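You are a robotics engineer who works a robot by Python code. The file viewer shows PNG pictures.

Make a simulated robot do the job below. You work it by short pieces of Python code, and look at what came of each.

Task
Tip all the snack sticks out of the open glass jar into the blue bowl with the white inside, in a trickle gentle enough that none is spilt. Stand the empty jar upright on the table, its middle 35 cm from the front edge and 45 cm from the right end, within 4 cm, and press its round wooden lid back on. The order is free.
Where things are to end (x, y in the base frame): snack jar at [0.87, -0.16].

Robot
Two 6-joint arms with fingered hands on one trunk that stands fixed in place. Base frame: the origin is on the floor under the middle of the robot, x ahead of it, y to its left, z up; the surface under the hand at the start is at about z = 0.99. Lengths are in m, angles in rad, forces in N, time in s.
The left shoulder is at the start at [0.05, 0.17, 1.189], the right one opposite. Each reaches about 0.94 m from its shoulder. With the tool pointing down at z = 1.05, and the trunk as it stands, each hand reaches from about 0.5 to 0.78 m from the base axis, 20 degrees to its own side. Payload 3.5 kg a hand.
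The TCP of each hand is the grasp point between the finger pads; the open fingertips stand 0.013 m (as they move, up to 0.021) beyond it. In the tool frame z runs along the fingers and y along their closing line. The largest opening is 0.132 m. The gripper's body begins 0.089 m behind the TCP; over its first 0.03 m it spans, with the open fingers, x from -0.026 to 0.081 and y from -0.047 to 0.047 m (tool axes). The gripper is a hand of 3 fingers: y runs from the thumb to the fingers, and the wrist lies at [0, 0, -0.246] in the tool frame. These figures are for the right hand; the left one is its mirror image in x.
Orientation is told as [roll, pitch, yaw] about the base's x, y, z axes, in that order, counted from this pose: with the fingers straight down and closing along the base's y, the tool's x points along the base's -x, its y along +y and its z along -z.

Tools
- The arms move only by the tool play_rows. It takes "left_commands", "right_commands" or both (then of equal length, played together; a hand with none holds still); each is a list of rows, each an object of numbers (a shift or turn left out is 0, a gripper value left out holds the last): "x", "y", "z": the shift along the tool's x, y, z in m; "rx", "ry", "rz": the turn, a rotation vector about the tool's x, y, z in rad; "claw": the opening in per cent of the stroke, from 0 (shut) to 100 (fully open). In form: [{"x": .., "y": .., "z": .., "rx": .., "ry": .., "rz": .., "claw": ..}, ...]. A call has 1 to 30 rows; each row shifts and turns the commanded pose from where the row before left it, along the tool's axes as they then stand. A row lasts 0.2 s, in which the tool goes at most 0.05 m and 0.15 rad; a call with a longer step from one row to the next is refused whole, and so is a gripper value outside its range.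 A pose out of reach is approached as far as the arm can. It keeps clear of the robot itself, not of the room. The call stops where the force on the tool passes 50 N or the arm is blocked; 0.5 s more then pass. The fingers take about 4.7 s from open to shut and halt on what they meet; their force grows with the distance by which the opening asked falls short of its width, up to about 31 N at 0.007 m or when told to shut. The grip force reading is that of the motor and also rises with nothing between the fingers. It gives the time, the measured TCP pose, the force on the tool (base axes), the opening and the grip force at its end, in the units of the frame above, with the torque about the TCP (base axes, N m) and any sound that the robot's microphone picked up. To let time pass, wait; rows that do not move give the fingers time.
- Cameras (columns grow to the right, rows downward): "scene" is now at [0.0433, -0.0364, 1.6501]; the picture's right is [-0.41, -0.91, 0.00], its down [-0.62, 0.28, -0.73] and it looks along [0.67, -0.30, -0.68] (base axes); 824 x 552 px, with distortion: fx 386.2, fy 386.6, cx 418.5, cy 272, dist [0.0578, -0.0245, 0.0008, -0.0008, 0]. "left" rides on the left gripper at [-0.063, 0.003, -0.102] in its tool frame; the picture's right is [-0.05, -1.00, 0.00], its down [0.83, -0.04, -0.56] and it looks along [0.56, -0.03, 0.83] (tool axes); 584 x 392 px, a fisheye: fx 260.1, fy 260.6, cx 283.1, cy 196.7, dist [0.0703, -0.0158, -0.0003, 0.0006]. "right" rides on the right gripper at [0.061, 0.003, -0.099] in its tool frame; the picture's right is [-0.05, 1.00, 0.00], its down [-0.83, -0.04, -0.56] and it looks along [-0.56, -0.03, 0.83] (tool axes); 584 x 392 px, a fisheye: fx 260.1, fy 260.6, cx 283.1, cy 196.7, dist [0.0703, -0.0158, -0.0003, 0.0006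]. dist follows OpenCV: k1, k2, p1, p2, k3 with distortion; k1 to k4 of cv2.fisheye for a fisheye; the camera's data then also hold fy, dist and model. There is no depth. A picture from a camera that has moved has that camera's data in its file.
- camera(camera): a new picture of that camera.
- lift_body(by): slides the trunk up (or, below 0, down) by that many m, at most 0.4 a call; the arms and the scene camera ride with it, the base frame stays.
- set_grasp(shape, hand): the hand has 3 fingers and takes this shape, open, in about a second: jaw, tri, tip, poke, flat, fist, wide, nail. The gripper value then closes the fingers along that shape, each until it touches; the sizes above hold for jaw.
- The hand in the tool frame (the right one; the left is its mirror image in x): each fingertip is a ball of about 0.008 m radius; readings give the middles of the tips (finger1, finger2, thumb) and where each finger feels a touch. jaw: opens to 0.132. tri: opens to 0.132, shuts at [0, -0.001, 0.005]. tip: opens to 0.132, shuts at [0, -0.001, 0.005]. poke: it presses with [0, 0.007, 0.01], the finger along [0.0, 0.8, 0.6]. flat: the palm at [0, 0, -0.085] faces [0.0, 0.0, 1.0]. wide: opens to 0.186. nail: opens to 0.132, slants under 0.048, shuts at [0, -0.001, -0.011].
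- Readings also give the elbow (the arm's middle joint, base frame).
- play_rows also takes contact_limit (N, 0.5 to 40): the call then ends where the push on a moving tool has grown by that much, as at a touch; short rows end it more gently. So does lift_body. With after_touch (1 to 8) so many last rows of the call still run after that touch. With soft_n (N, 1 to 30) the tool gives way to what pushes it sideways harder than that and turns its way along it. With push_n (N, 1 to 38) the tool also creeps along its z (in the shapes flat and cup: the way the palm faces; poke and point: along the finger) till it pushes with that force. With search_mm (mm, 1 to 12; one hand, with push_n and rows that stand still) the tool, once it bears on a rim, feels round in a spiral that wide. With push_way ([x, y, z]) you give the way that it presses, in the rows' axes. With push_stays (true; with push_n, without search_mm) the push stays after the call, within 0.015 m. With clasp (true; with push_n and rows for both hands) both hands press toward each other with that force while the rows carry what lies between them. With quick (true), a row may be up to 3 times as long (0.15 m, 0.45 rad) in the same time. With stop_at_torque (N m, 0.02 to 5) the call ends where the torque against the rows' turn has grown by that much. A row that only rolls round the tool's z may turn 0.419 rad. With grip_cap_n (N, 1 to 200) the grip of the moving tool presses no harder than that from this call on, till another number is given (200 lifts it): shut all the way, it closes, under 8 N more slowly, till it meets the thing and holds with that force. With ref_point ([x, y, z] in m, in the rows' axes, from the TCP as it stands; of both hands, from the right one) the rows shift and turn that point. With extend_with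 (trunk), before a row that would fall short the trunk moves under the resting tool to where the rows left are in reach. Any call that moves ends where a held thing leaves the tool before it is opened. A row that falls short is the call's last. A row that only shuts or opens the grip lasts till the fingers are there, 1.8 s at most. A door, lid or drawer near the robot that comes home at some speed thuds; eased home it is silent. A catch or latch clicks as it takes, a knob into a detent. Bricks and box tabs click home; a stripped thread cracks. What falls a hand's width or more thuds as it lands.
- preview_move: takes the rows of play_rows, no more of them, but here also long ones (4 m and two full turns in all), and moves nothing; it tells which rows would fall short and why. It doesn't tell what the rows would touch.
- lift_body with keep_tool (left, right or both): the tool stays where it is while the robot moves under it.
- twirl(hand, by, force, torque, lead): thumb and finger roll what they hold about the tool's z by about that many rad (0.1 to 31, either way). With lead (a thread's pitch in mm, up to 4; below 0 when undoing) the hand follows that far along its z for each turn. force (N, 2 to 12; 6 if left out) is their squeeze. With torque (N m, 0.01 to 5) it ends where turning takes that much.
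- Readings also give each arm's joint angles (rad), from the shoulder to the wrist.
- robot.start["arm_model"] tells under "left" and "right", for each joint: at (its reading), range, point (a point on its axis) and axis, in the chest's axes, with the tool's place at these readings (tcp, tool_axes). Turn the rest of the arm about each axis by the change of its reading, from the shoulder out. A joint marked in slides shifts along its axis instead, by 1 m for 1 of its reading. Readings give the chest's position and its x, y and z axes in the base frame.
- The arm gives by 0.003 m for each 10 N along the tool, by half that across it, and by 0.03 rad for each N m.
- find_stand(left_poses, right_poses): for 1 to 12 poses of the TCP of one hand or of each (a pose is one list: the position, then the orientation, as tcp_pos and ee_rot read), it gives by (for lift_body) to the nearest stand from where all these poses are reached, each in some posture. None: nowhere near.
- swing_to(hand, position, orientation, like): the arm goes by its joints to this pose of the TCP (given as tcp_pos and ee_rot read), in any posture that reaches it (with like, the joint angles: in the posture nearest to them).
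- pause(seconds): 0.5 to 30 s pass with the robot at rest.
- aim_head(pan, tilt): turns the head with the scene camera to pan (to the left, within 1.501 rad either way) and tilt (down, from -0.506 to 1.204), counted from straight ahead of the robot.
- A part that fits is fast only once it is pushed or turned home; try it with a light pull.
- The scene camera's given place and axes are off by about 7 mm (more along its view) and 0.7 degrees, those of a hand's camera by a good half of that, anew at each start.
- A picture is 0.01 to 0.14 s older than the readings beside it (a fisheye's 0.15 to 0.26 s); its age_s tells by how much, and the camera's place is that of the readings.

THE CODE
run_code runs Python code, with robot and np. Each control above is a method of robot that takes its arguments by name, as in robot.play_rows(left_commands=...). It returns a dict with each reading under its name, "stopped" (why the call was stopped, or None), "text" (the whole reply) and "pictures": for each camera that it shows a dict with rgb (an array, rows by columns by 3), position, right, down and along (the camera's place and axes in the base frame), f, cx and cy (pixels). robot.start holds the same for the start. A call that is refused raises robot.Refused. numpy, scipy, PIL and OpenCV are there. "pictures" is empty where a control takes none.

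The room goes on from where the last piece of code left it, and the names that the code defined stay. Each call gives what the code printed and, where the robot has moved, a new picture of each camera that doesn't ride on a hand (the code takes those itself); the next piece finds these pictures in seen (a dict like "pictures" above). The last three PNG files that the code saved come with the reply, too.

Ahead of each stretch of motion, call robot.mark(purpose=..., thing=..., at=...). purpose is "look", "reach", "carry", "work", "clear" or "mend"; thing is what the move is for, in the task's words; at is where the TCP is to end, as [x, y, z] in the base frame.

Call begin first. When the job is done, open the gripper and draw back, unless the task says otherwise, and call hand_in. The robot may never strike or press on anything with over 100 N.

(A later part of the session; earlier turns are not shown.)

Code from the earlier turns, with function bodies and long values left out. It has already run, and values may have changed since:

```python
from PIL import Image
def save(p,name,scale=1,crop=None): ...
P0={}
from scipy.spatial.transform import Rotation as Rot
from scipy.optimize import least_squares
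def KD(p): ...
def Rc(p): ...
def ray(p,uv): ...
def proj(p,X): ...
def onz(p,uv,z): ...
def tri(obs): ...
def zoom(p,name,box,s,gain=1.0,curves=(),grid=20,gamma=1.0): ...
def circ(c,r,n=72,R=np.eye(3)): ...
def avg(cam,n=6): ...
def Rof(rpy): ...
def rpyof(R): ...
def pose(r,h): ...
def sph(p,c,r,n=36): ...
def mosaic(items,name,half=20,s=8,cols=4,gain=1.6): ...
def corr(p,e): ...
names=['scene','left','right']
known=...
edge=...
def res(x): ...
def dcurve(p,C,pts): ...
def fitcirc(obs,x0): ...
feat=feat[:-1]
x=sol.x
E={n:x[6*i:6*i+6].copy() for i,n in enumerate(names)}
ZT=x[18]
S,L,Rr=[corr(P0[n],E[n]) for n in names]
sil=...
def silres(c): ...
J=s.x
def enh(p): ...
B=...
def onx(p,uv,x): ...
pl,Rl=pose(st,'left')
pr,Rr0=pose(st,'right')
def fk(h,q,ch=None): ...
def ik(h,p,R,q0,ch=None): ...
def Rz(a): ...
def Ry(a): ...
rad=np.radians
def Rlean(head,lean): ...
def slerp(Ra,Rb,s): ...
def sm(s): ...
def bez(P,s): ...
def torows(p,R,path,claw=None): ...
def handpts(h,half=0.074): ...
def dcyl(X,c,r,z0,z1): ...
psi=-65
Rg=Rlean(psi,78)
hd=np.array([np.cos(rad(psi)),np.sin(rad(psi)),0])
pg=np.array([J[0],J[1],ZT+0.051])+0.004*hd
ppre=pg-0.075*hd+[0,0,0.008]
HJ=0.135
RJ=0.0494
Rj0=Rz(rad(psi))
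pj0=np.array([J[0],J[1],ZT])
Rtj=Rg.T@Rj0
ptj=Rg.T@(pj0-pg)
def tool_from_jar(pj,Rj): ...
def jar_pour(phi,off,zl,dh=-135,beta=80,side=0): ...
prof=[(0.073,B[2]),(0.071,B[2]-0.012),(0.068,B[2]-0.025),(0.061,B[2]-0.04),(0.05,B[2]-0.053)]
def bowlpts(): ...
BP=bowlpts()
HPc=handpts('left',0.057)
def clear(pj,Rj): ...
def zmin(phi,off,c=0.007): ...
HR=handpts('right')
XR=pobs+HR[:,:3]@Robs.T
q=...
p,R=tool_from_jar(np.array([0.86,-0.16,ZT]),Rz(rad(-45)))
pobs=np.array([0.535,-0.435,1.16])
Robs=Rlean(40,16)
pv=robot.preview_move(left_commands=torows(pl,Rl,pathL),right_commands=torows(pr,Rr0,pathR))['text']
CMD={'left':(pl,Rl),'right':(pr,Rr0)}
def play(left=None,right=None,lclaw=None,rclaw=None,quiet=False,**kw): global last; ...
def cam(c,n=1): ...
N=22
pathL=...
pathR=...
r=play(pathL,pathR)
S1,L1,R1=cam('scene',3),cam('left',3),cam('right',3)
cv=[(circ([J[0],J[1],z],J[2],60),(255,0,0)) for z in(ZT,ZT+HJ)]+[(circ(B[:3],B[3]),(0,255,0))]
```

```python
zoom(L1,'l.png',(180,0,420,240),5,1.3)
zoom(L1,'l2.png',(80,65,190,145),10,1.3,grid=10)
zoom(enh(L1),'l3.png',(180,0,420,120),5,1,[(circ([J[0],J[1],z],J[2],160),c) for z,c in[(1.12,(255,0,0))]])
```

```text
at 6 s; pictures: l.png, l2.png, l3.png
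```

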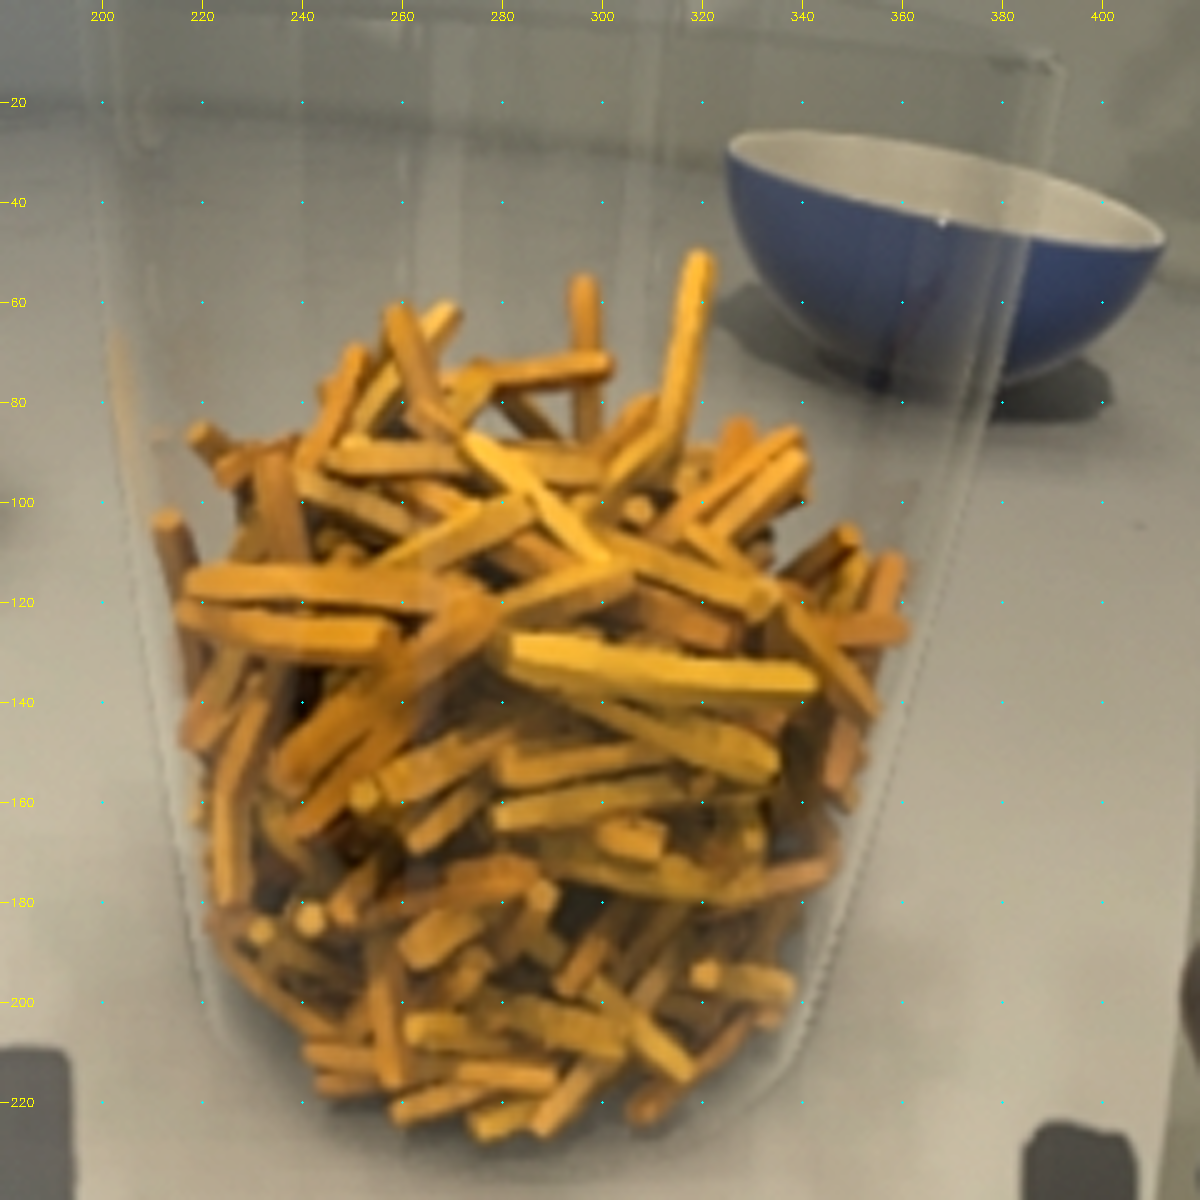

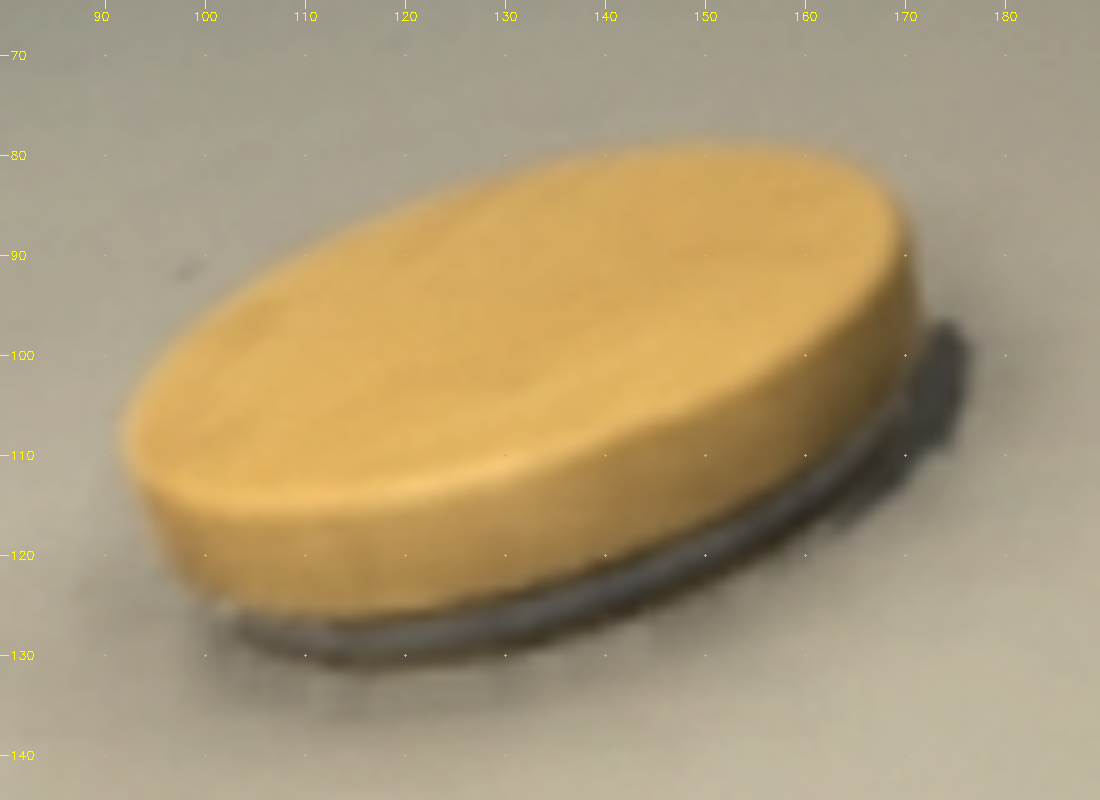

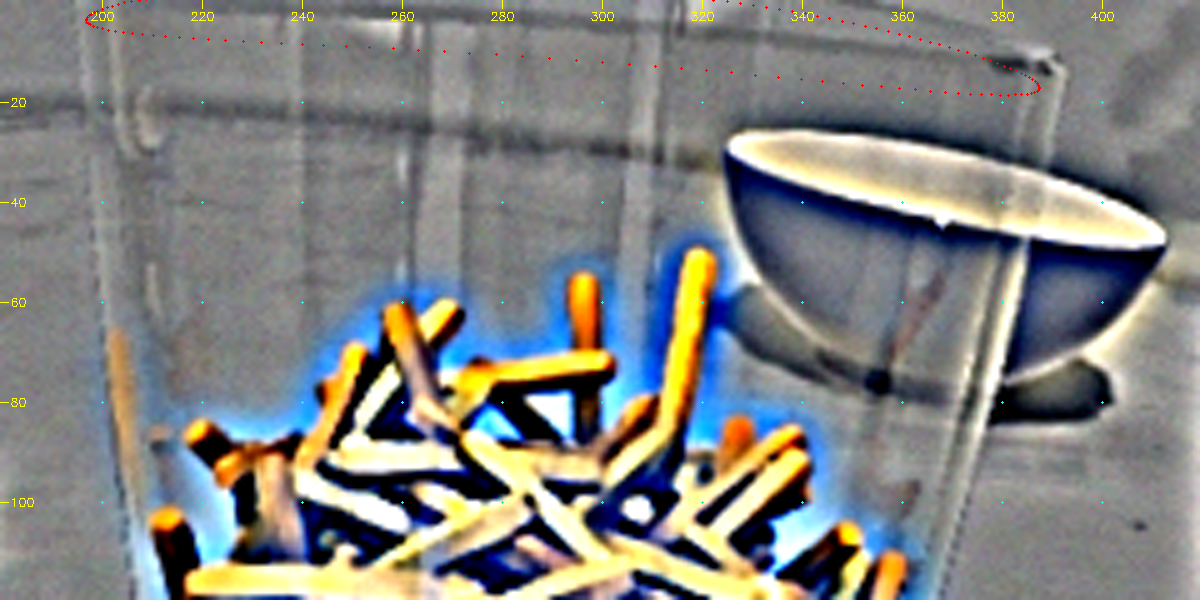

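```python
sil.append((L1,[(195.5,10),(200,60),(207,120),(217,190),(391.5,25),(381,70),(367.5,120),(350,180)]))
s=least_squares(silres,J); print(s.x,np.round(s.fun*1000,1)); J=s.x
lidtop=[(S,[(258.7,269),(262,261.5),(270,255.5),(284,252.2),(295,255),(300,262),(297,269),(288,275.2),(275,278.2),(264,276)]),(Rr,[(405,246),(390,253.5),(380,261.5),(373,271),(370.3,281),(374,291),(384,296)]),(L1,[(91.6,108),(97,98),(110,89),(130,81.5),(150,78.5),(164,80.5),(169.5,87),(164,96),(150,105),(130,112.3),(110,115.5),(98,114.5)])]
LID,rs=fitcirc(lidtop,[0.85,-0.03,1.012,0.049]); print(LID,rs)
print('lid underside z',least_squares(lambda z:dcurve(L1,circ([LID[0],LID[1],z[0]],LID[3],180),[(100,124.3),(112,126.3),(130,123.7),(150,117),(163,109),(171,98)]),[1.0]).x)
for rr in(0.044,0.046): print('plug bottom z',least_squares(lambda z:dcurve(L1,circ([LID[0],LID[1],z[0]],rr,180),[(106,129.3),(117,131),(135,128.5),(150,122.8),(162,115.5)]),[1.0]).x)
print('rim',least_squares(lambda z:dcurve(L1,circ([J[0],J[1],z[0]],J[2],180),[(250,2),(280,3.5),(330,6.5),(360,9.5),(390,13)]),[1.123]).x)
print('table rim',onz(L1,[(420,100),(414,160),(404,270)],ZT))
```

```text
[0.6287 0.0046 0.05  ] [ 0.5 -0.3 -0.5 -0.5 -0.3 -0.8 -2.1 -0.9 -1.  -0.3 -0.3 -0.7 -0.1 -0.9  0.   0.3  0.4  0.4 -1.3 -0.9 -0.9  0.8  0.6  0.6  1.   1.7  1.8  1.7  1.8]
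[ 0.8513 -0.0269  1.0108  0.0499] [-0.7 -0.3  0.3  0.6  0.3  0.3 -0.2 -0.6 -0.9 -1.2 -1.  -0.6 -0.4 -0.5 -0.5  0.2  0.1 -0.5  0.   0.3  0.4  0.5  0.4  0.7  1.   1.3  1.2  0.7  0.4]
lid underside z [0.9959]
plug bottom z [0.9856]
plug bottom z [0.987]
rim [1.1229]
table rim [[ 0.5243 -0.2651  0.9925]
 [ 0.5268 -0.0872  0.9925]
 [ 0.5219  0.0425  0.9925]]
at 6 s; pictures: none, as the robot has not moved
```

```python
zoom(S1,'s.png',(380,235,510,315),9,1.5,grid=10)
zoom(R1,'r.png',(230,135,380,295),7,1.6,grid=10)
zoom(S1,'s2.png',(200,300,290,385),10,1.2,grid=10)
r1=r
tips1={h:pose(r1,h)[0]+np.array(r1[h+'_fingertips'])@pose(r1,h)[1].T for h in['left','right']}
print({h:proj(S1,tips1[h]) for h in tips1})
```

```text
{'left': array([[226.1932, 318.0106],
       [228.284 , 326.9833],
       [270.7186, 362.2051]]), 'right': array([[486.7368, 274.831 ],
       [475.6736, 269.0472],
       [503.563 , 230.0877]])}
at 6 s; pictures: s.png, r.png, s2.png
```

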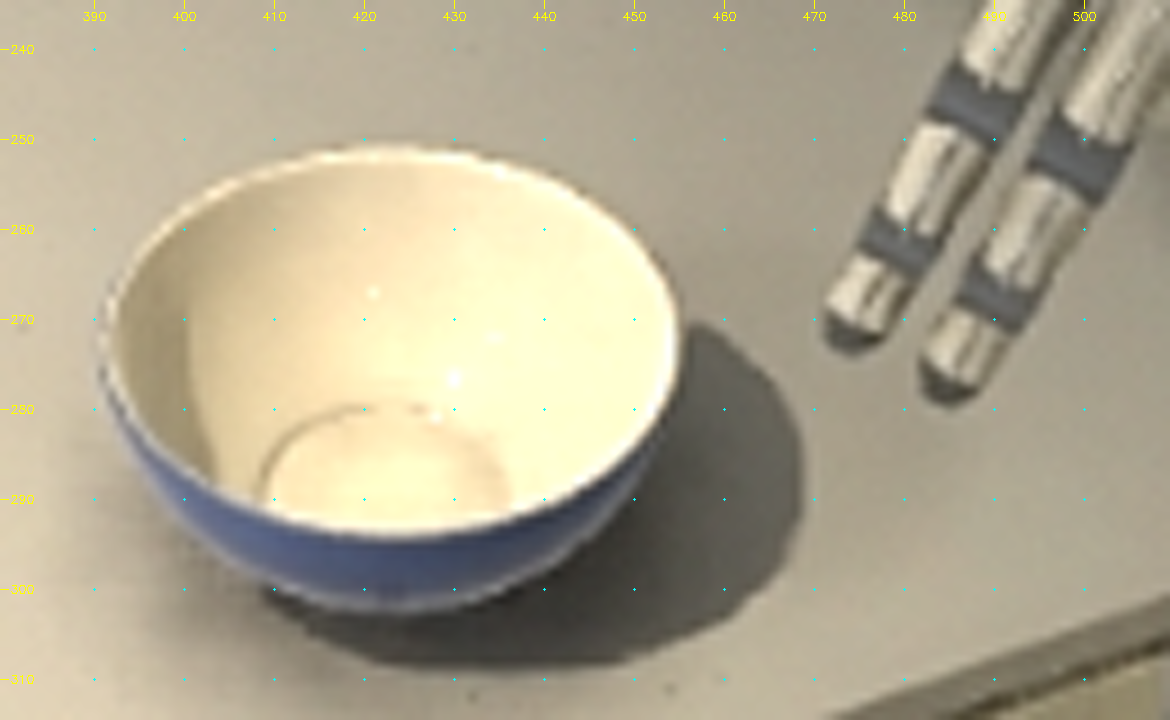

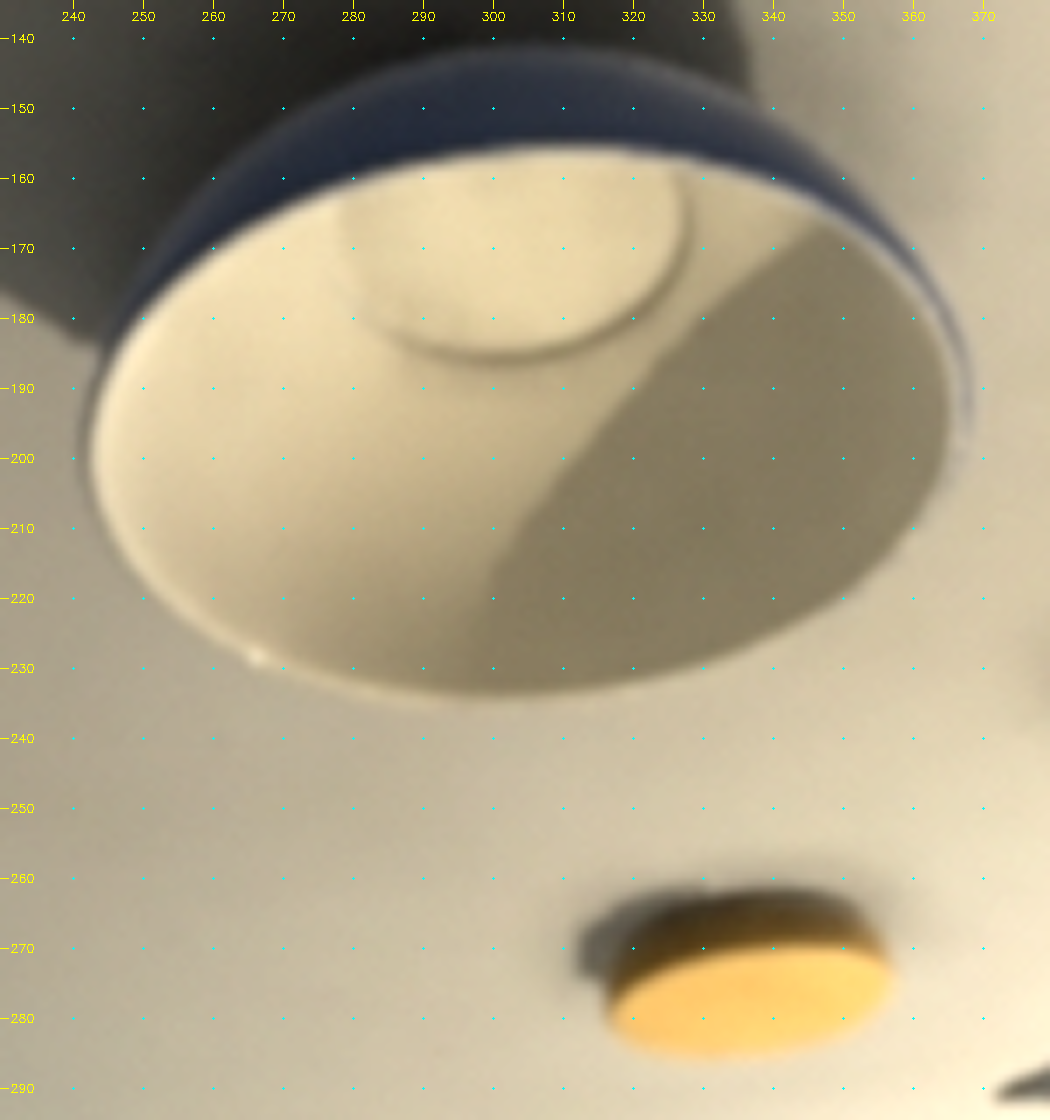

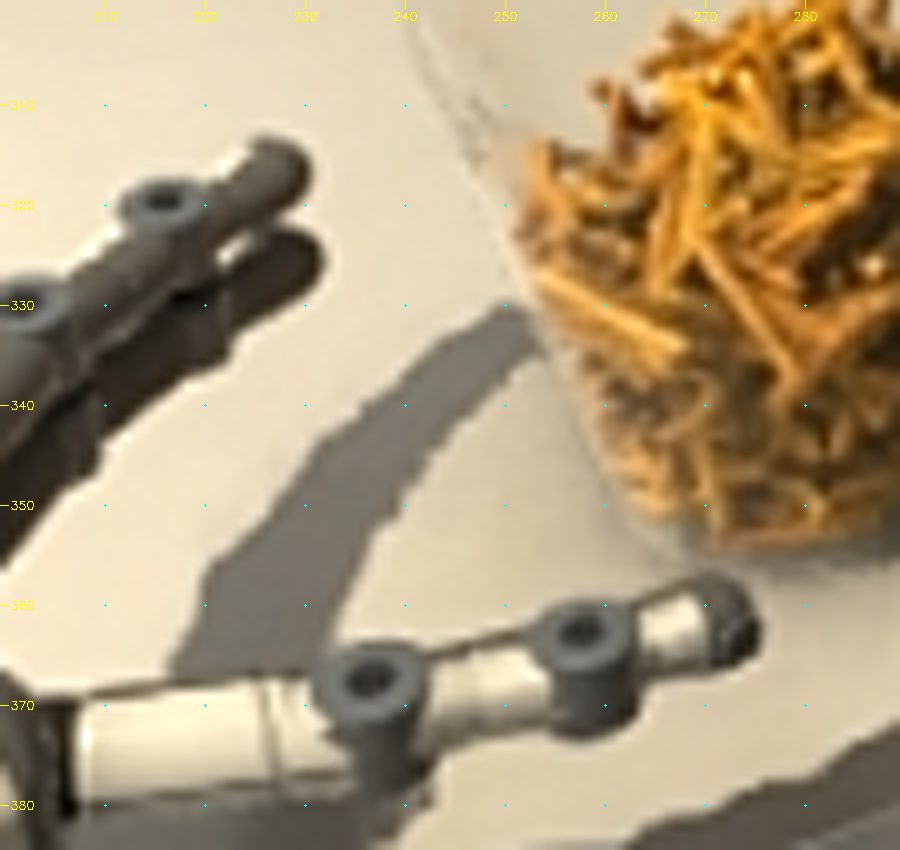

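```python
V={'S0':('scene',P0['scene']),'L0':('left',P0['left']),'R0':('right',P0['right']),'S1':('scene',S1['raw']),'L1':('left',L1['raw']),'R1':('right',R1['raw'])}
n0={'scene':'S0','left':'L0','right':'R0'}
KN=[(n0[n],X,uv,s) for n,X,uv,s in known]+[('S1',tips1['left'][0],(226.7,317),.7),('S1',tips1['left'][1],(228,326),.7),('S1',tips1['left'][2],(270.8,361.7),.7),('S1',tips1['right'][0],(485.3,276),.7),('S1',tips1['right'][1],(474.6,270),.7)]
FE=[{n0[n]:uv for n,uv in f.items()} for f in feat]
ED={'S0':edge['scene'],'L0':edge['left'],'L1':[(420.5,100),(415,160),(404,270)]}
SIL=[(v,s[1]) for v,s in zip(['S0','L0','R0','L1'],sil)]
LT=[(v,s[1]) for v,s in zip(['S0','R0','L1'],lidtop)]+[('R1',[(316.5,280),(322,274.5),(335,270.2),(348,269.7),(357.5,275),(351,281.5),(335,286),(322,284.5)])]
BW=[('S1',[(390.3,273),(394,262.5),(405,254.3),(423,250.6),(440,254),(450,261),(455.2,272),(451,283),(440,291),(423,294.4),(405,291),(394,282.5)]),
('R0',[(62,2),(80,12),(100,32),(112,52),(124,85),(131,125),(127,163),(115,187),(100,199),(78,204),(50,198),(20,179),(1,156)]),
('R1',[(241.5,200),(249,180),(270,164),(305,155),(335,158.3),(356,170),(367,193),(358,213.5),(335,228.5),(300,235),(270,230.5),(250,217.5)]),
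('L1',[(325,29.5),(340,25.6),(370,29.5),(400,39),(412.7,47.3),(400,49),(370,44.5),(340,37.5)])]
def res2(x):
    C={v:corr(p,x[6*names.index(n):6*names.index(n)+6]) for v,(n,p) in V.items()}; zt=x[18]; r=[]
    j=x[20:23];l=x[23:27];b=x[27:31]
    for n,X,uv,s in KN: r+=list((proj(C[n],X)[0]-uv)/s)
    for k,f in enumerate(FE):
        X=[x[31+2*k],x[32+2*k],zt+(0.002 if k in(2,3) else 0)]
        for n,uv in f.items(): r+=list((proj(C[n],X)[0]-uv)/(0.7 if n[0]=='S' else 1))
    for n in ED: r+=list((onz(C[n],ED[n],zt)[:,0]-x[19])/0.002)
    for v,pts in SIL:
        d=ray(C[v],pts)[:,:2]; d/=np.linalg.norm(d,axis=1,keepdims=True); o=j[:2]-C[v]['position'][:2]
        r+=list((np.abs(d[:,0]*o[1]-d[:,1]*o[0])-j[2])/(0.0012 if v[0]=='S' else 0.0007))
    for v,pts in LT: r+=list(dcurve(C[v],circ(l[:3],l[3],180),pts)/0.7)
    for v,pts in BW: r+=list(dcurve(C[v],circ(b[:3],b[3],180),pts)/(1.5 if v=='R0' else 0.8))
    r+=list(x[:6]/[.005,.005,.01,.012,.012,.012])+list(x[6:12]/[.003,.003,.007,.008,.008,.008])+list(x[12:18]/[.003,.003,.007,.008,.008,.008])+[(zt-0.99)/0.005]
    return np.array(r)
x2=np.r_[x[:20],J,LID,B,x[20:]]
sol=least_squares(res2,x2,x_scale=0.01,loss='soft_l1'); x2=sol.x
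print(x2[:18].reshape(3,6),x2[18:20],x2[20:23],x2[23:27],x2[27:31]); print(np.round(sol.fun,1))
E={n:x2[6*i:6*i+6].copy() for i,n in enumerate(names)}; ZT=x2[18]; J=x2[20:23].copy(); LID=x2[23:27].copy(); B=x2[27:31].copy()
C={v:corr(p,E[n]) for v,(n,p) in V.items()}; Lq=C['L1']
print('lid underside z',least_squares(lambda z:dcurve(Lq,circ([LID[0],LID[1],z[0]],LID[3],180),[(100,124.3),(112,126.3),(130,123.7),(150,117),(163,109),(171,98)]),[1.0]).x)
for rr in(0.044,0.046): print('plug bottom z',least_squares(lambda z:dcurve(Lq,circ([LID[0],LID[1],z[0]],rr,180),[(106,129.3),(117,131),(135,128.5),(150,122.8),(162,115.5)]),[1.0]).x)
print('rim',least_squares(lambda z:dcurve(Lq,circ([J[0],J[1],z[0]],J[2],180),[(250,2),(280,3.5),(330,6.5),(360,9.5),(390,13)]),[1.123]).x)
print('rim L0',least_squares(lambda z:dcurve(C['L0'],circ([J[0],J[1],z[0]],J[2],180),[(574,262),(564,281),(546,299),(520,318),(503,327)]),[1.123]).x)
print('floor',fitcirc([(C['R0'],[(60,88),(64,68),(75,54),(90,50.5),(104,54),(121,113),(110,125),(96,129),(80,124),(66,110)]),(C['S1'],[(408.5,290),(413,282.5),(421,279.5),(428,281),(433,284),(436.5,289)]),(C['R1'],[(327.5,166),(321,179),(303,186),(286,182.5),(278,165)])],[0.65,-0.33,1.0,0.04]))
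```

```text
[[ 0.0016 -0.0078 -0.0107 -0.0024 -0.0108 -0.0034]
 [-0.0029 -0.0026  0.0063 -0.0046 -0.0061  0.003 ]
 [ 0.0028  0.0044 -0.0132 -0.0011  0.0014 -0.0009]] [0.9894 0.524 ] [0.6295 0.0053 0.0497] [ 0.8494 -0.0283  1.0116  0.0498] [ 0.6326 -0.3244  1.0585  0.0738]
[-0.3  0.1  0.  -0.2 -0.4 -0.2 -1.   2.1  0.5  2.7  2.8  2.2  0.9 -0.1 -0.5  0.7  0.2  1.   0.1  1.  -0.4  0.7  0.7  0.5 -0.1  0.1  0.5 -0.7  0.1 -0.4  0.2
 -0.2 -0.2  0.9  0.1  0.7  0.5  1.  -0.   0.4  0.2  0.9  0.4 -0.8  1.5  0.  -0.  -0.2 -0.   0.1 -0.7  0.1 -0.5 -1.1 -0.7 -0.5 -0.5  0.2 -1.  -0.9 -0.7 -0.2
  0.7 -0.1 -0.6 -0.1 -0.5  0.3  0.2  0.2 -0.8 -0.9  0.3  0.5  0.8 -0.7 -0.2 -0.1  1.5 -0.2  0.5 -0.1 -0.2 -0.2  0.6  0.3 -2.4 -0.5 -0.5 -0.2 -0.3 -1.2 -0.6
 -1.5 -0.2  0.3  0.5  0.5 -0.4 -0.1 -0.2  0.9  0.5  0.3  0.6  0.3  0.5  0.4  0.7 -0.3 -0.5 -0.2 -0.1 -0.7 -0.2 -0.3 -0.5 -0.4 -0.5 -0.4  0.2  0.6  0.4 -0.
 -0.  -0.9 -0.4  0.3  0.8  0.9  0.9  0.4 -0.8 -0.1  0.8  1.   0.6  0.3  0.4 -0.6 -0.1  0.1  0.1  0.1  0.9  0.3  0.8  0.4  0.2  0.4  0.5  0.3  0.5 -0.1 -0.1
  0.2  0.7  0.7 -1.2 -0.9 -0.3 -0.3 -0.6 -0.   0.1  0.  -0.5 -1.1 -1.1  0.1  0.5  0.7 -0.4 -0.8 -0.2  0.4  0.3  1.   0.8  0.  -0.5  0.2  0.   0.7  0.1  0.4
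 -0.1  0.2  0.3  1.1  1.9  0.3 -1.6 -1.1 -0.2 -0.9 -0.3 -1.  -0.9  0.9 -0.6 -0.8  0.4  0.9  1.5 -1.9 -0.1  0.2 -0.1 -0.1]
lid underside z [0.9978]
plug bottom z [0.9876]
plug bottom z [0.9889]
rim [1.1228]
rim L0 [1.1249]
floor (array([ 0.6323, -0.3237,  1.0012,  0.034 ]), array([ 0.7, -0.1,  0. , -0.7,  0.5,  0.9, -0.1, -0.2,  0.2,  1.2, -0.1, -0.7, -0.3, -0.9, -1. ,  0.1,  0.1, -0.3, -0.3, -0.3, -0.7]))
at 6 s; pictures: none, as the robot has not moved
```

```python
HJ=0.134; RJ=0.05
pg=np.array([J[0],J[1],ZT+0.052])+0.003*hd
p0,R0_=CMD['left']; n=7
path=[(p0+(pg-p0)*sm(s),Rg) for s in np.arange(1,n+1)/n]+[(pg,Rg)]*2
r=play(left=path,lclaw=[None]*(n+1)+[0])
L2=cam('left',2); S2=cam('scene',2)
cv=[(circ([J[0],J[1],z],J[2],60),(255,0,0)) for z in(ZT,ZT+HJ)]
zoom(L2,'l.png',(0,0,584,392),2,1.3,cv,grid=40); zoom(S2,'s.png',(170,260,330,390),7,1.3,cv,grid=20)
```

```text
left err [ 0.0005 -0.0011  0.    ] [ 0.0048  0.0046 -0.0013]
time_s: 9.9
left_tcp_pos: [0.6312, 0.0015, 1.0414]
left_ee_rot: [-0.01, -1.355, -1.126]
left_wrist_force: [-0.5, -0.7, -1.0]
left_mean force: [0.15, -0.36, -0.13]
left_ft_torque: [-0.03, -0.08, 0.0]
left_width: 0.0888
left_gripper_force: 31.0
left_shape: jaw
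left_fingertips: [[-0.0112, 0.0528, 0.0051], [0.0115, 0.0539, 0.0053], [0.0004, -0.0549, 0.0044]]
left_touch: [[-0.0106, 0.0476, 0.004], [0.0123, 0.0484, 0.0035], [0.0006, -0.0498, -0.0039]]
left_joint angles: [0.105, 1.375, 0.0, 0.07, 1.414, -1.21, -0.129]
left_elbow: [0.4308, 0.2117, 1.1143]
right_tcp_pos: [0.5337, -0.4353, 1.1609]
right_ee_rot: [0.0, -0.281, 0.697]
right_wrist_force: [-0.2, -0.4, 0.4]
right_mean force: [0.03, -0.02, -0.2]
right_ft_torque: [0.01, 0.0, -0.01]
right_width: 0.1316
right_gripper_force: 0.1
right_shape: jaw
right_fingertips: [[0.0116, 0.0739, 0.005], [-0.0121, 0.0746, 0.0048], [0.0003, -0.0744, 0.0033]]
right_joint angles: [0.623, 1.948, 0.0, 0.15, 0.284, -1.864, -2.796]
right_elbow: [0.4051, -0.4236, 1.3609]
left joints allow a turn about the tool's z of: [2.793, -3.142]
trunk travel left (down, up): [-0.674, 0.036]
chest position: [0.0008, -0.0001, 1.1891]
chest axes: [[1.0, 0.0, -0.0008], [0.0, 1.0, 0.0005], [0.0008, -0.0005, 1.0]]
head pan, tilt: [-0.421, 0.747]
at 10 s; pictures: scene, l.png, s.png
```

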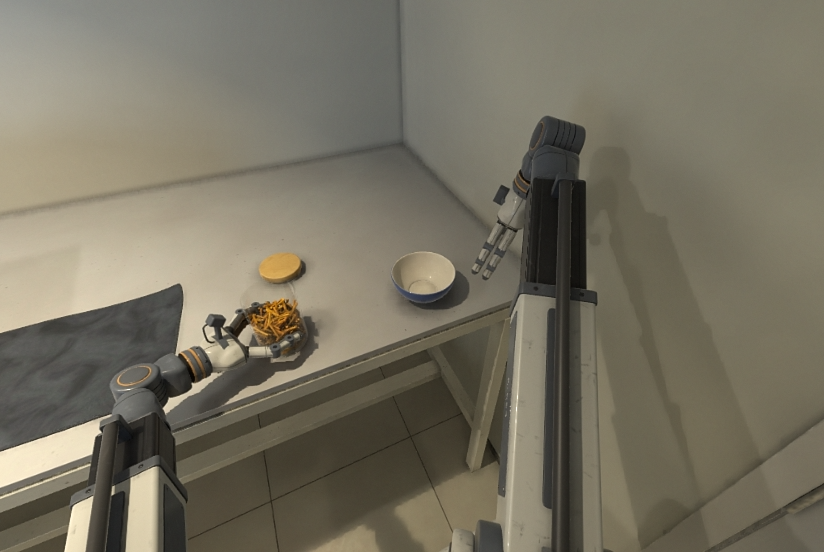

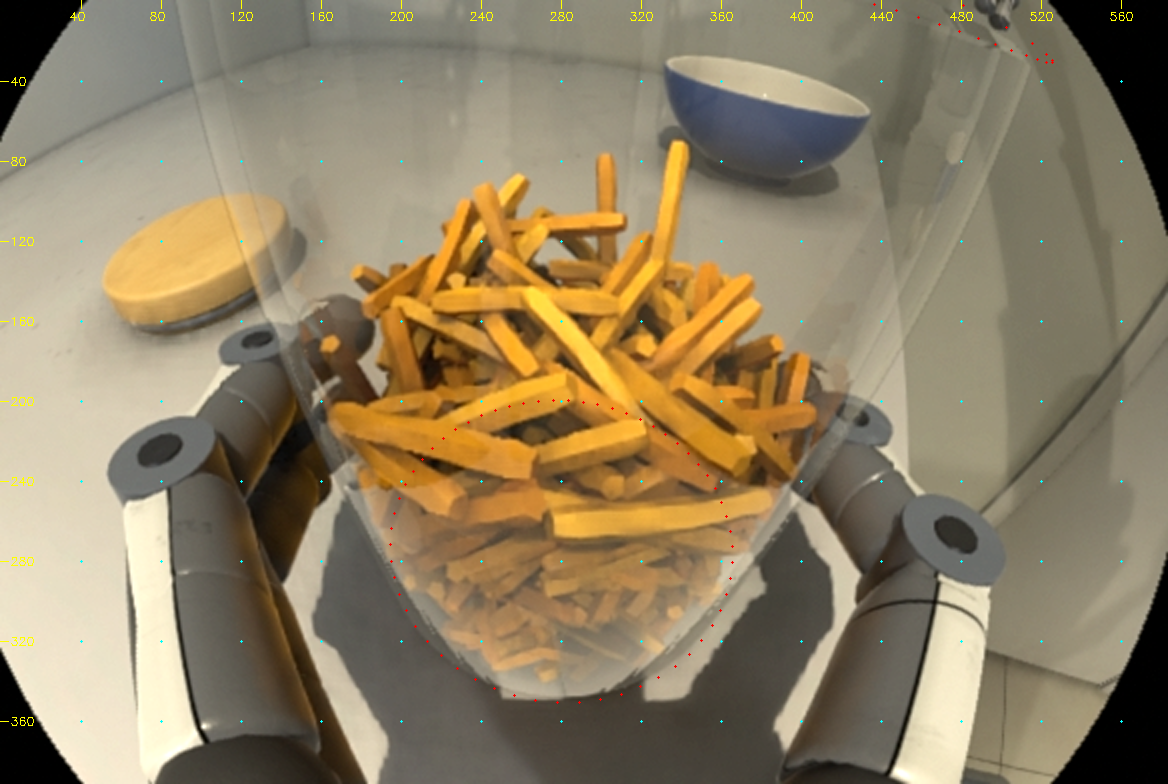

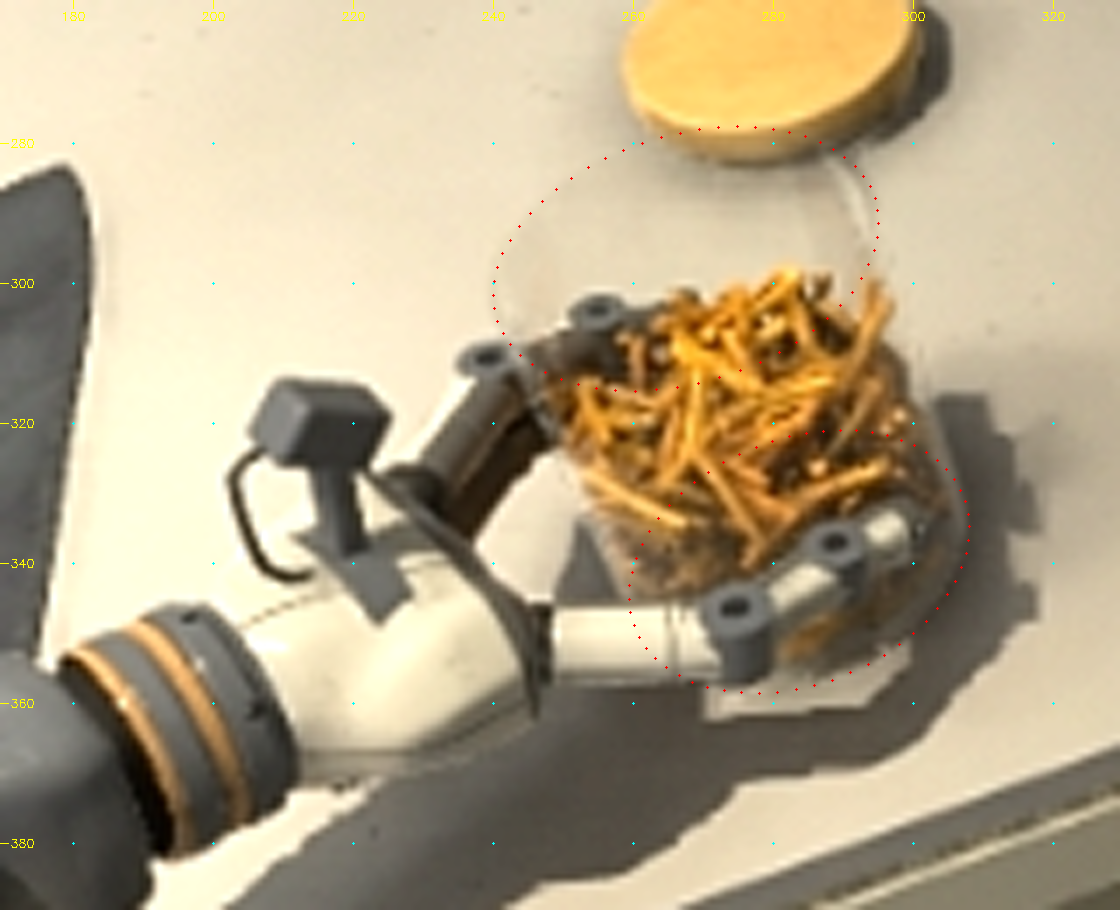

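```python
r2=r; pm,Rm=pose(r2,'left')
def silfit(p,pts,R,pt,ax0,c0,rj=0.0492):
    d=ray(p,pts)@R; o=R.T@(p['position']-pt)
    def f(x):
        a=ax0+np.array([0,x[2],x[3]]); c=c0+np.array([0,x[0],x[1]]); n=np.cross(d,a); n/=np.linalg.norm(n,axis=1,keepdims=True)
        return np.abs(n@(c-o))-rj
    s=least_squares(f,np.zeros(4)); return s.x,s.fun*1000
RJ=0.0495
Rj0=Rz(rad(psi)); pj0=np.array([J[0],J[1],ZT]); Rtj=Rm.T@Rj0; ptj=Rm.T@(pj0-pm); print(ptj,Rtj)
print(silfit(L2,[(89,20),(100,80),(126,146),(170,244),(513,38),(487,110),(445,186),(385,275)],Rm,pm,Rtj[:,2],ptj+0.052*Rtj[:,2]))
prof=[(0.074,B[2]),(0.072,B[2]-0.012),(0.068,B[2]-0.025),(0.061,B[2]-0.04),(0.05,B[2]-0.053)]; BP=bowlpts()
DH=-158
def jp(phi,off,zl,side=0): return jar_pour(phi,off,zl,DH,80,side)
def zmin(phi,off,c=0.007):
    z=1.15
    while z>1.0:
        pj,Rj=jp(phi,off,z)
        if dcyl((BP-pj)@Rj,[0,0],RJ,0,HJ).min()<=c: break
        z-=0.0005
    return z
pjE,RjE=jp(50,-0.035,zmin(50,-0.035,0.010)); pE,RE=tool_from_jar(pjE,RjE)
p0,Rs=CMD['left']; N=22; path=[]
for s in np.arange(1,N+1)/N:
    p=bez([p0,p0+[0,0,0.09],pE+[0.02,0.10,0.03],pE],sm(s))
    phi=50*sm((s-0.4)/0.6); hdg=psi+(DH+80-psi)*sm((s-0.1)/0.7)
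    Rj=Rz(rad(hdg-80))@Ry(rad(phi))@Rz(rad(80)); R=Rj@Rtj.T
    R=slerp(R@Rm.T@Rs,R,sm(s))
    path.append((p,R))
q=r2['left_joint angles']
for p,R in path:
    q=ik('left',p,R,q); print(p,np.round(q,2),np.round(clear(p+R@ptj,R@Rtj),3))
for phi in [60,70,80,90,100,110,120,130,140,150]:
    z=max(zmin(phi,-0.033),1.045) if phi<125 else 1.08
    pj,Rj=jp(phi,-0.033,z); p,R=tool_from_jar(pj,Rj); q=ik('left',p,R,q)
    print(phi,round(z,3),p,np.round(q,2),np.round(clear(pj,Rj),3))
print(robot.preview_move(left_commands=torows(p0,Rs,path))['text'])
```

```text
[0.0517 0.0002 0.007 ] [[-0.2141 -0.0018 -0.9768]
 [ 0.0013  1.     -0.0021]
 [ 0.9768 -0.0017 -0.2141]]
(array([ 0.0008, -0.0006,  0.0182, -0.0056]), array([-0.3902,  0.5154, -0.0689, -0.0611, -0.3071,  0.3319,  0.0525, -0.0855]))
[0.6308 0.0026 1.043 ] [ 0.1   1.38  0.    0.07  1.42 -1.21 -0.13] [0.207 0.221 0.033 0.001]
[0.631  0.0023 1.0475] [ 0.1   1.38  0.    0.07  1.41 -1.21 -0.12] [0.207 0.221 0.037 0.006]
[0.6318 0.0012 1.0543] [ 0.1   1.4   0.    0.07  1.41 -1.21 -0.11] [0.206 0.22  0.044 0.013]
[ 0.6338 -0.0014  1.0626] [ 0.1   1.42  0.    0.07  1.4  -1.22 -0.09] [0.203 0.217 0.052 0.021]
[ 0.6375 -0.0063  1.0718] [ 0.09  1.44  0.    0.08  1.39 -1.22 -0.07] [0.198 0.212 0.062 0.03 ]
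[ 0.6432 -0.014   1.0809] [ 0.07  1.46  0.    0.08  1.39 -1.23 -0.05] [0.191 0.205 0.071 0.039]
[ 0.6511 -0.0251  1.0895] [ 0.05  1.48  0.    0.09  1.38 -1.23 -0.02] [0.18  0.196 0.079 0.048]
[ 0.6612 -0.0396  1.097 ] [ 0.03  1.49  0.    0.11  1.37 -1.23 -0.01] [0.166 0.183 0.087 0.055]
[ 0.6731 -0.0575  1.103 ] [-0.    1.51  0.    0.12  1.37 -1.22  0.01] [0.15  0.167 0.093 0.061]
[ 0.6862 -0.0782  1.1074] [-0.04  1.52  0.    0.14  1.36 -1.21  0.01] [0.133 0.149 0.098 0.065]
[ 0.6998 -0.1011  1.11  ] [-0.07  1.53  0.    0.16  1.35 -1.18 -0.02] [0.115 0.129 0.103 0.066]
[ 0.7132 -0.1254  1.111 ] [-0.11  1.53  0.    0.17  1.33 -1.15 -0.06] [0.099 0.108 0.105 0.064]
[ 0.7254 -0.1502  1.1104] [-0.15  1.54  0.    0.19  1.31 -1.12 -0.12] [0.084 0.087 0.1   0.06 ]
[ 0.736  -0.1745  1.1087] [-0.19  1.54  0.    0.2   1.3  -1.08 -0.2 ] [0.071 0.068 0.094 0.055]
[ 0.7444 -0.1975  1.106 ] [-0.23  1.54  0.    0.22  1.28 -1.03 -0.28] [0.059 0.051 0.086 0.05 ]
[ 0.7504 -0.2184  1.1028] [-0.26  1.54  0.    0.22  1.26 -0.99 -0.36] [0.048 0.037 0.077 0.044]
[ 0.754  -0.2367  1.0994] [-0.29  1.53  0.    0.23  1.25 -0.94 -0.44] [0.038 0.026 0.069 0.04 ]
[ 0.7556 -0.252   1.096 ] [-0.32  1.53  0.    0.23  1.24 -0.89 -0.52] [0.029 0.019 0.062 0.036]
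[ 0.7557 -0.264   1.093 ] [-0.34  1.53  0.    0.23  1.24 -0.84 -0.58] [0.021 0.016 0.056 0.032]
[ 0.755  -0.2727  1.0907] [-0.36  1.52  0.    0.23  1.24 -0.81 -0.64] [0.015 0.014 0.051 0.03 ]
[ 0.7542 -0.278   1.0892] [-0.37  1.52  0.    0.23  1.23 -0.79 -0.68] [0.011 0.013 0.048 0.029]
[ 0.7539 -0.2799  1.0886] [-0.37  1.52  0.    0.23  1.23 -0.78 -0.69] [0.01  0.012 0.047 0.028]
60 1.09 [ 0.7532 -0.2801  1.0912] [-0.39  1.52  0.    0.22  1.24 -0.72 -0.86] [0.007 0.019 0.044 0.034]
70 1.081 [ 0.7516 -0.2808  1.0982] [-0.4   1.52  0.    0.21  1.25 -0.66 -1.03] [0.007 0.025 0.047 0.045]
80 1.073 [ 0.7475 -0.2824  1.1063] [-0.42  1.52  0.    0.2   1.28 -0.6  -1.22] [0.007 0.029 0.053 0.06 ]
90 1.065 [ 0.7408 -0.2852  1.1137] [-0.43  1.52  0.    0.19  1.33 -0.54 -1.42] [0.007 0.03  0.059 0.076]
100 1.058 [ 0.7318 -0.2888  1.1202] [-0.45  1.51  0.    0.18  1.4  -0.49 -1.66] [0.007 0.03  0.067 0.092]
110 1.051 [ 0.7207 -0.2932  1.1248] [-0.47  1.5   0.    0.17  1.52 -0.45 -1.93] [0.007 0.019 0.074 0.107]
120 1.045 [ 0.708  -0.2984  1.1282] [-0.5   1.48  0.    0.16  1.67 -0.42 -2.24] [0.009 0.009 0.076 0.123]
130 1.08 [ 0.6939 -0.3041  1.17  ] [-0.52  1.53  0.    0.15  1.68 -0.39 -2.39] [0.043 0.037 0.105 0.177]
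140 1.08 [ 0.679  -0.3101  1.1741] [-0.54  1.52  0.    0.14  1.84 -0.39 -2.72] [0.045 0.031 0.097 0.193]
150 1.08 [ 0.6636 -0.3163  1.1754] [-0.56  1.5   0.    0.13  2.   -0.41 -3.04] [0.044 0.025 0.088 0.207]
every row is in reach
left fingertips at the last pose, as now bent (base frame): [[0.784, -0.286, 1.135], [0.8, -0.275, 1.121], [0.721, -0.288, 1.046]]
at 10 s; pictures: scene
```

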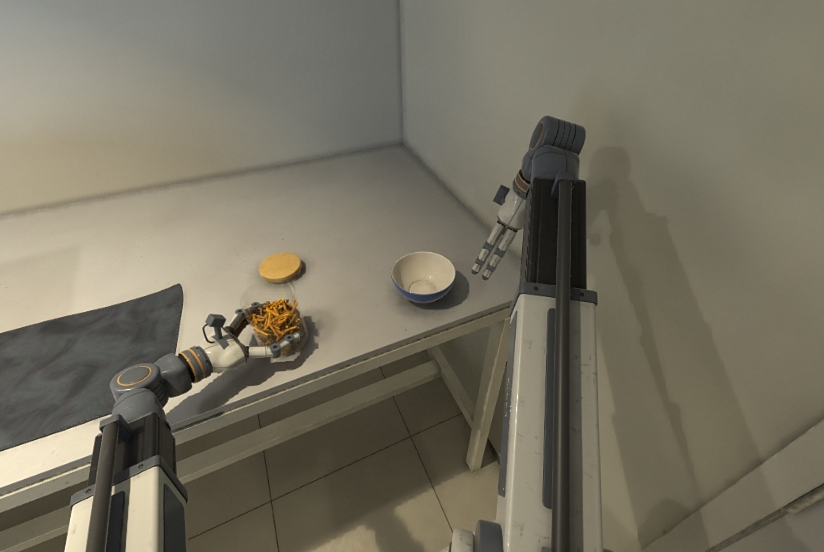

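```python
robot.mark(purpose='carry',thing='snack jar',at=[float(v) for v in pE])
r=play(left=path)
def jarnow(r):
    p,R=pose(r,'left'); return p+R@ptj,R@Rtj
def look(r,ov=True):
    global Sx,Lx,Rx
    Sx,Lx,Rx=cam('scene',2),cam('left',2),cam('right',2)
    pj,Rj=jarnow(r)
    cv=[(circ(pj+Rj[:,2]*z,RJ,48,Rj),(255,0,0)) for z in(0,HJ)]+[(circ(B[:3],B[3],48),(0,255,0))] if ov else []
    zoom(Sx,'s.png',(345,185,485,320),7,1.4,cv,grid=0)
    zoom(Lx,'l.png',(0,0,584,392),2,1.2,cv,grid=0)
    zoom(Rx,'r.png',(190,110,430,340),4,1.5,cv,grid=0); Image.open('r.png').rotate(180).save('r.png')
    lip=pj+Rj@(Rz(rad(-80))@[RJ,0,HJ])
    print('tilt',np.degrees(np.arccos(Rj[2,2])),'lip',Rz(rad(DH)).T@(lip-[B[0],B[1],0]),'clear',np.round(clear(pj,Rj),3))
look(r)
```

```text
left err [ 0.0018 -0.0003 -0.0004] [ 0.0014  0.0018 -0.0024]
time_s: 15.4
left_tcp_pos: [0.7557, -0.2802, 1.0882]
left_ee_rot: [1.225, -0.645, -2.491]
left_wrist_force: [0.2, -0.5, -5.8]
left_ft_torque: [-0.05, -0.01, 0.0]
left_width: 0.0882
left_gripper_force: 31.1
left_shape: jaw
left_fingertips: [[-0.012, 0.0525, 0.0049], [0.0115, 0.0539, 0.0053], [0.0004, -0.0549, 0.0044]]
left_touch: [[-0.0108, 0.0472, 0.0045], [0.0118, 0.0492, 0.0044], [-0.0003, -0.0501, -0.0035]]
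left_joint angles: [-0.37, 1.522, 0.0, 0.227, 1.232, -0.784, -0.688]
left_elbow: [0.5613, -0.0281, 1.1621]
right_tcp_pos: [0.5336, -0.4356, 1.1609]
right_ee_rot: [0.003, -0.279, 0.698]
right_wrist_force: [-0.9, -0.4, -0.6]
right_ft_torque: [0.01, -0.01, -0.01]
right_width: 0.1316
right_gripper_force: 0.1
right_shape: jaw
right_fingertips: [[0.0116, 0.0739, 0.005], [-0.0121, 0.0746, 0.0048], [0.0003, -0.0744, 0.0033]]
right_joint angles: [0.623, 1.948, 0.0, 0.15, 0.284, -1.864, -2.796]
right_elbow: [0.406, -0.4255, 1.3608]
left joints allow a turn about the tool's z of: [2.269, -3.665]
trunk travel left (down, up): [-0.674, 0.036]
chest position: [0.002, -0.0016, 1.189]
chest axes: [[1.0, 0.0, -0.0013], [0.0, 1.0, 0.0009], [0.0013, -0.0009, 1.0]]
head pan, tilt: [-0.421, 0.747]
tilt 49.936373552861795 lip [-0.0366  0.0008  1.1037] clear [0.011 0.014 0.047 0.028]
at 15 s; pictures: scene, s.png, l.png, r.png
```

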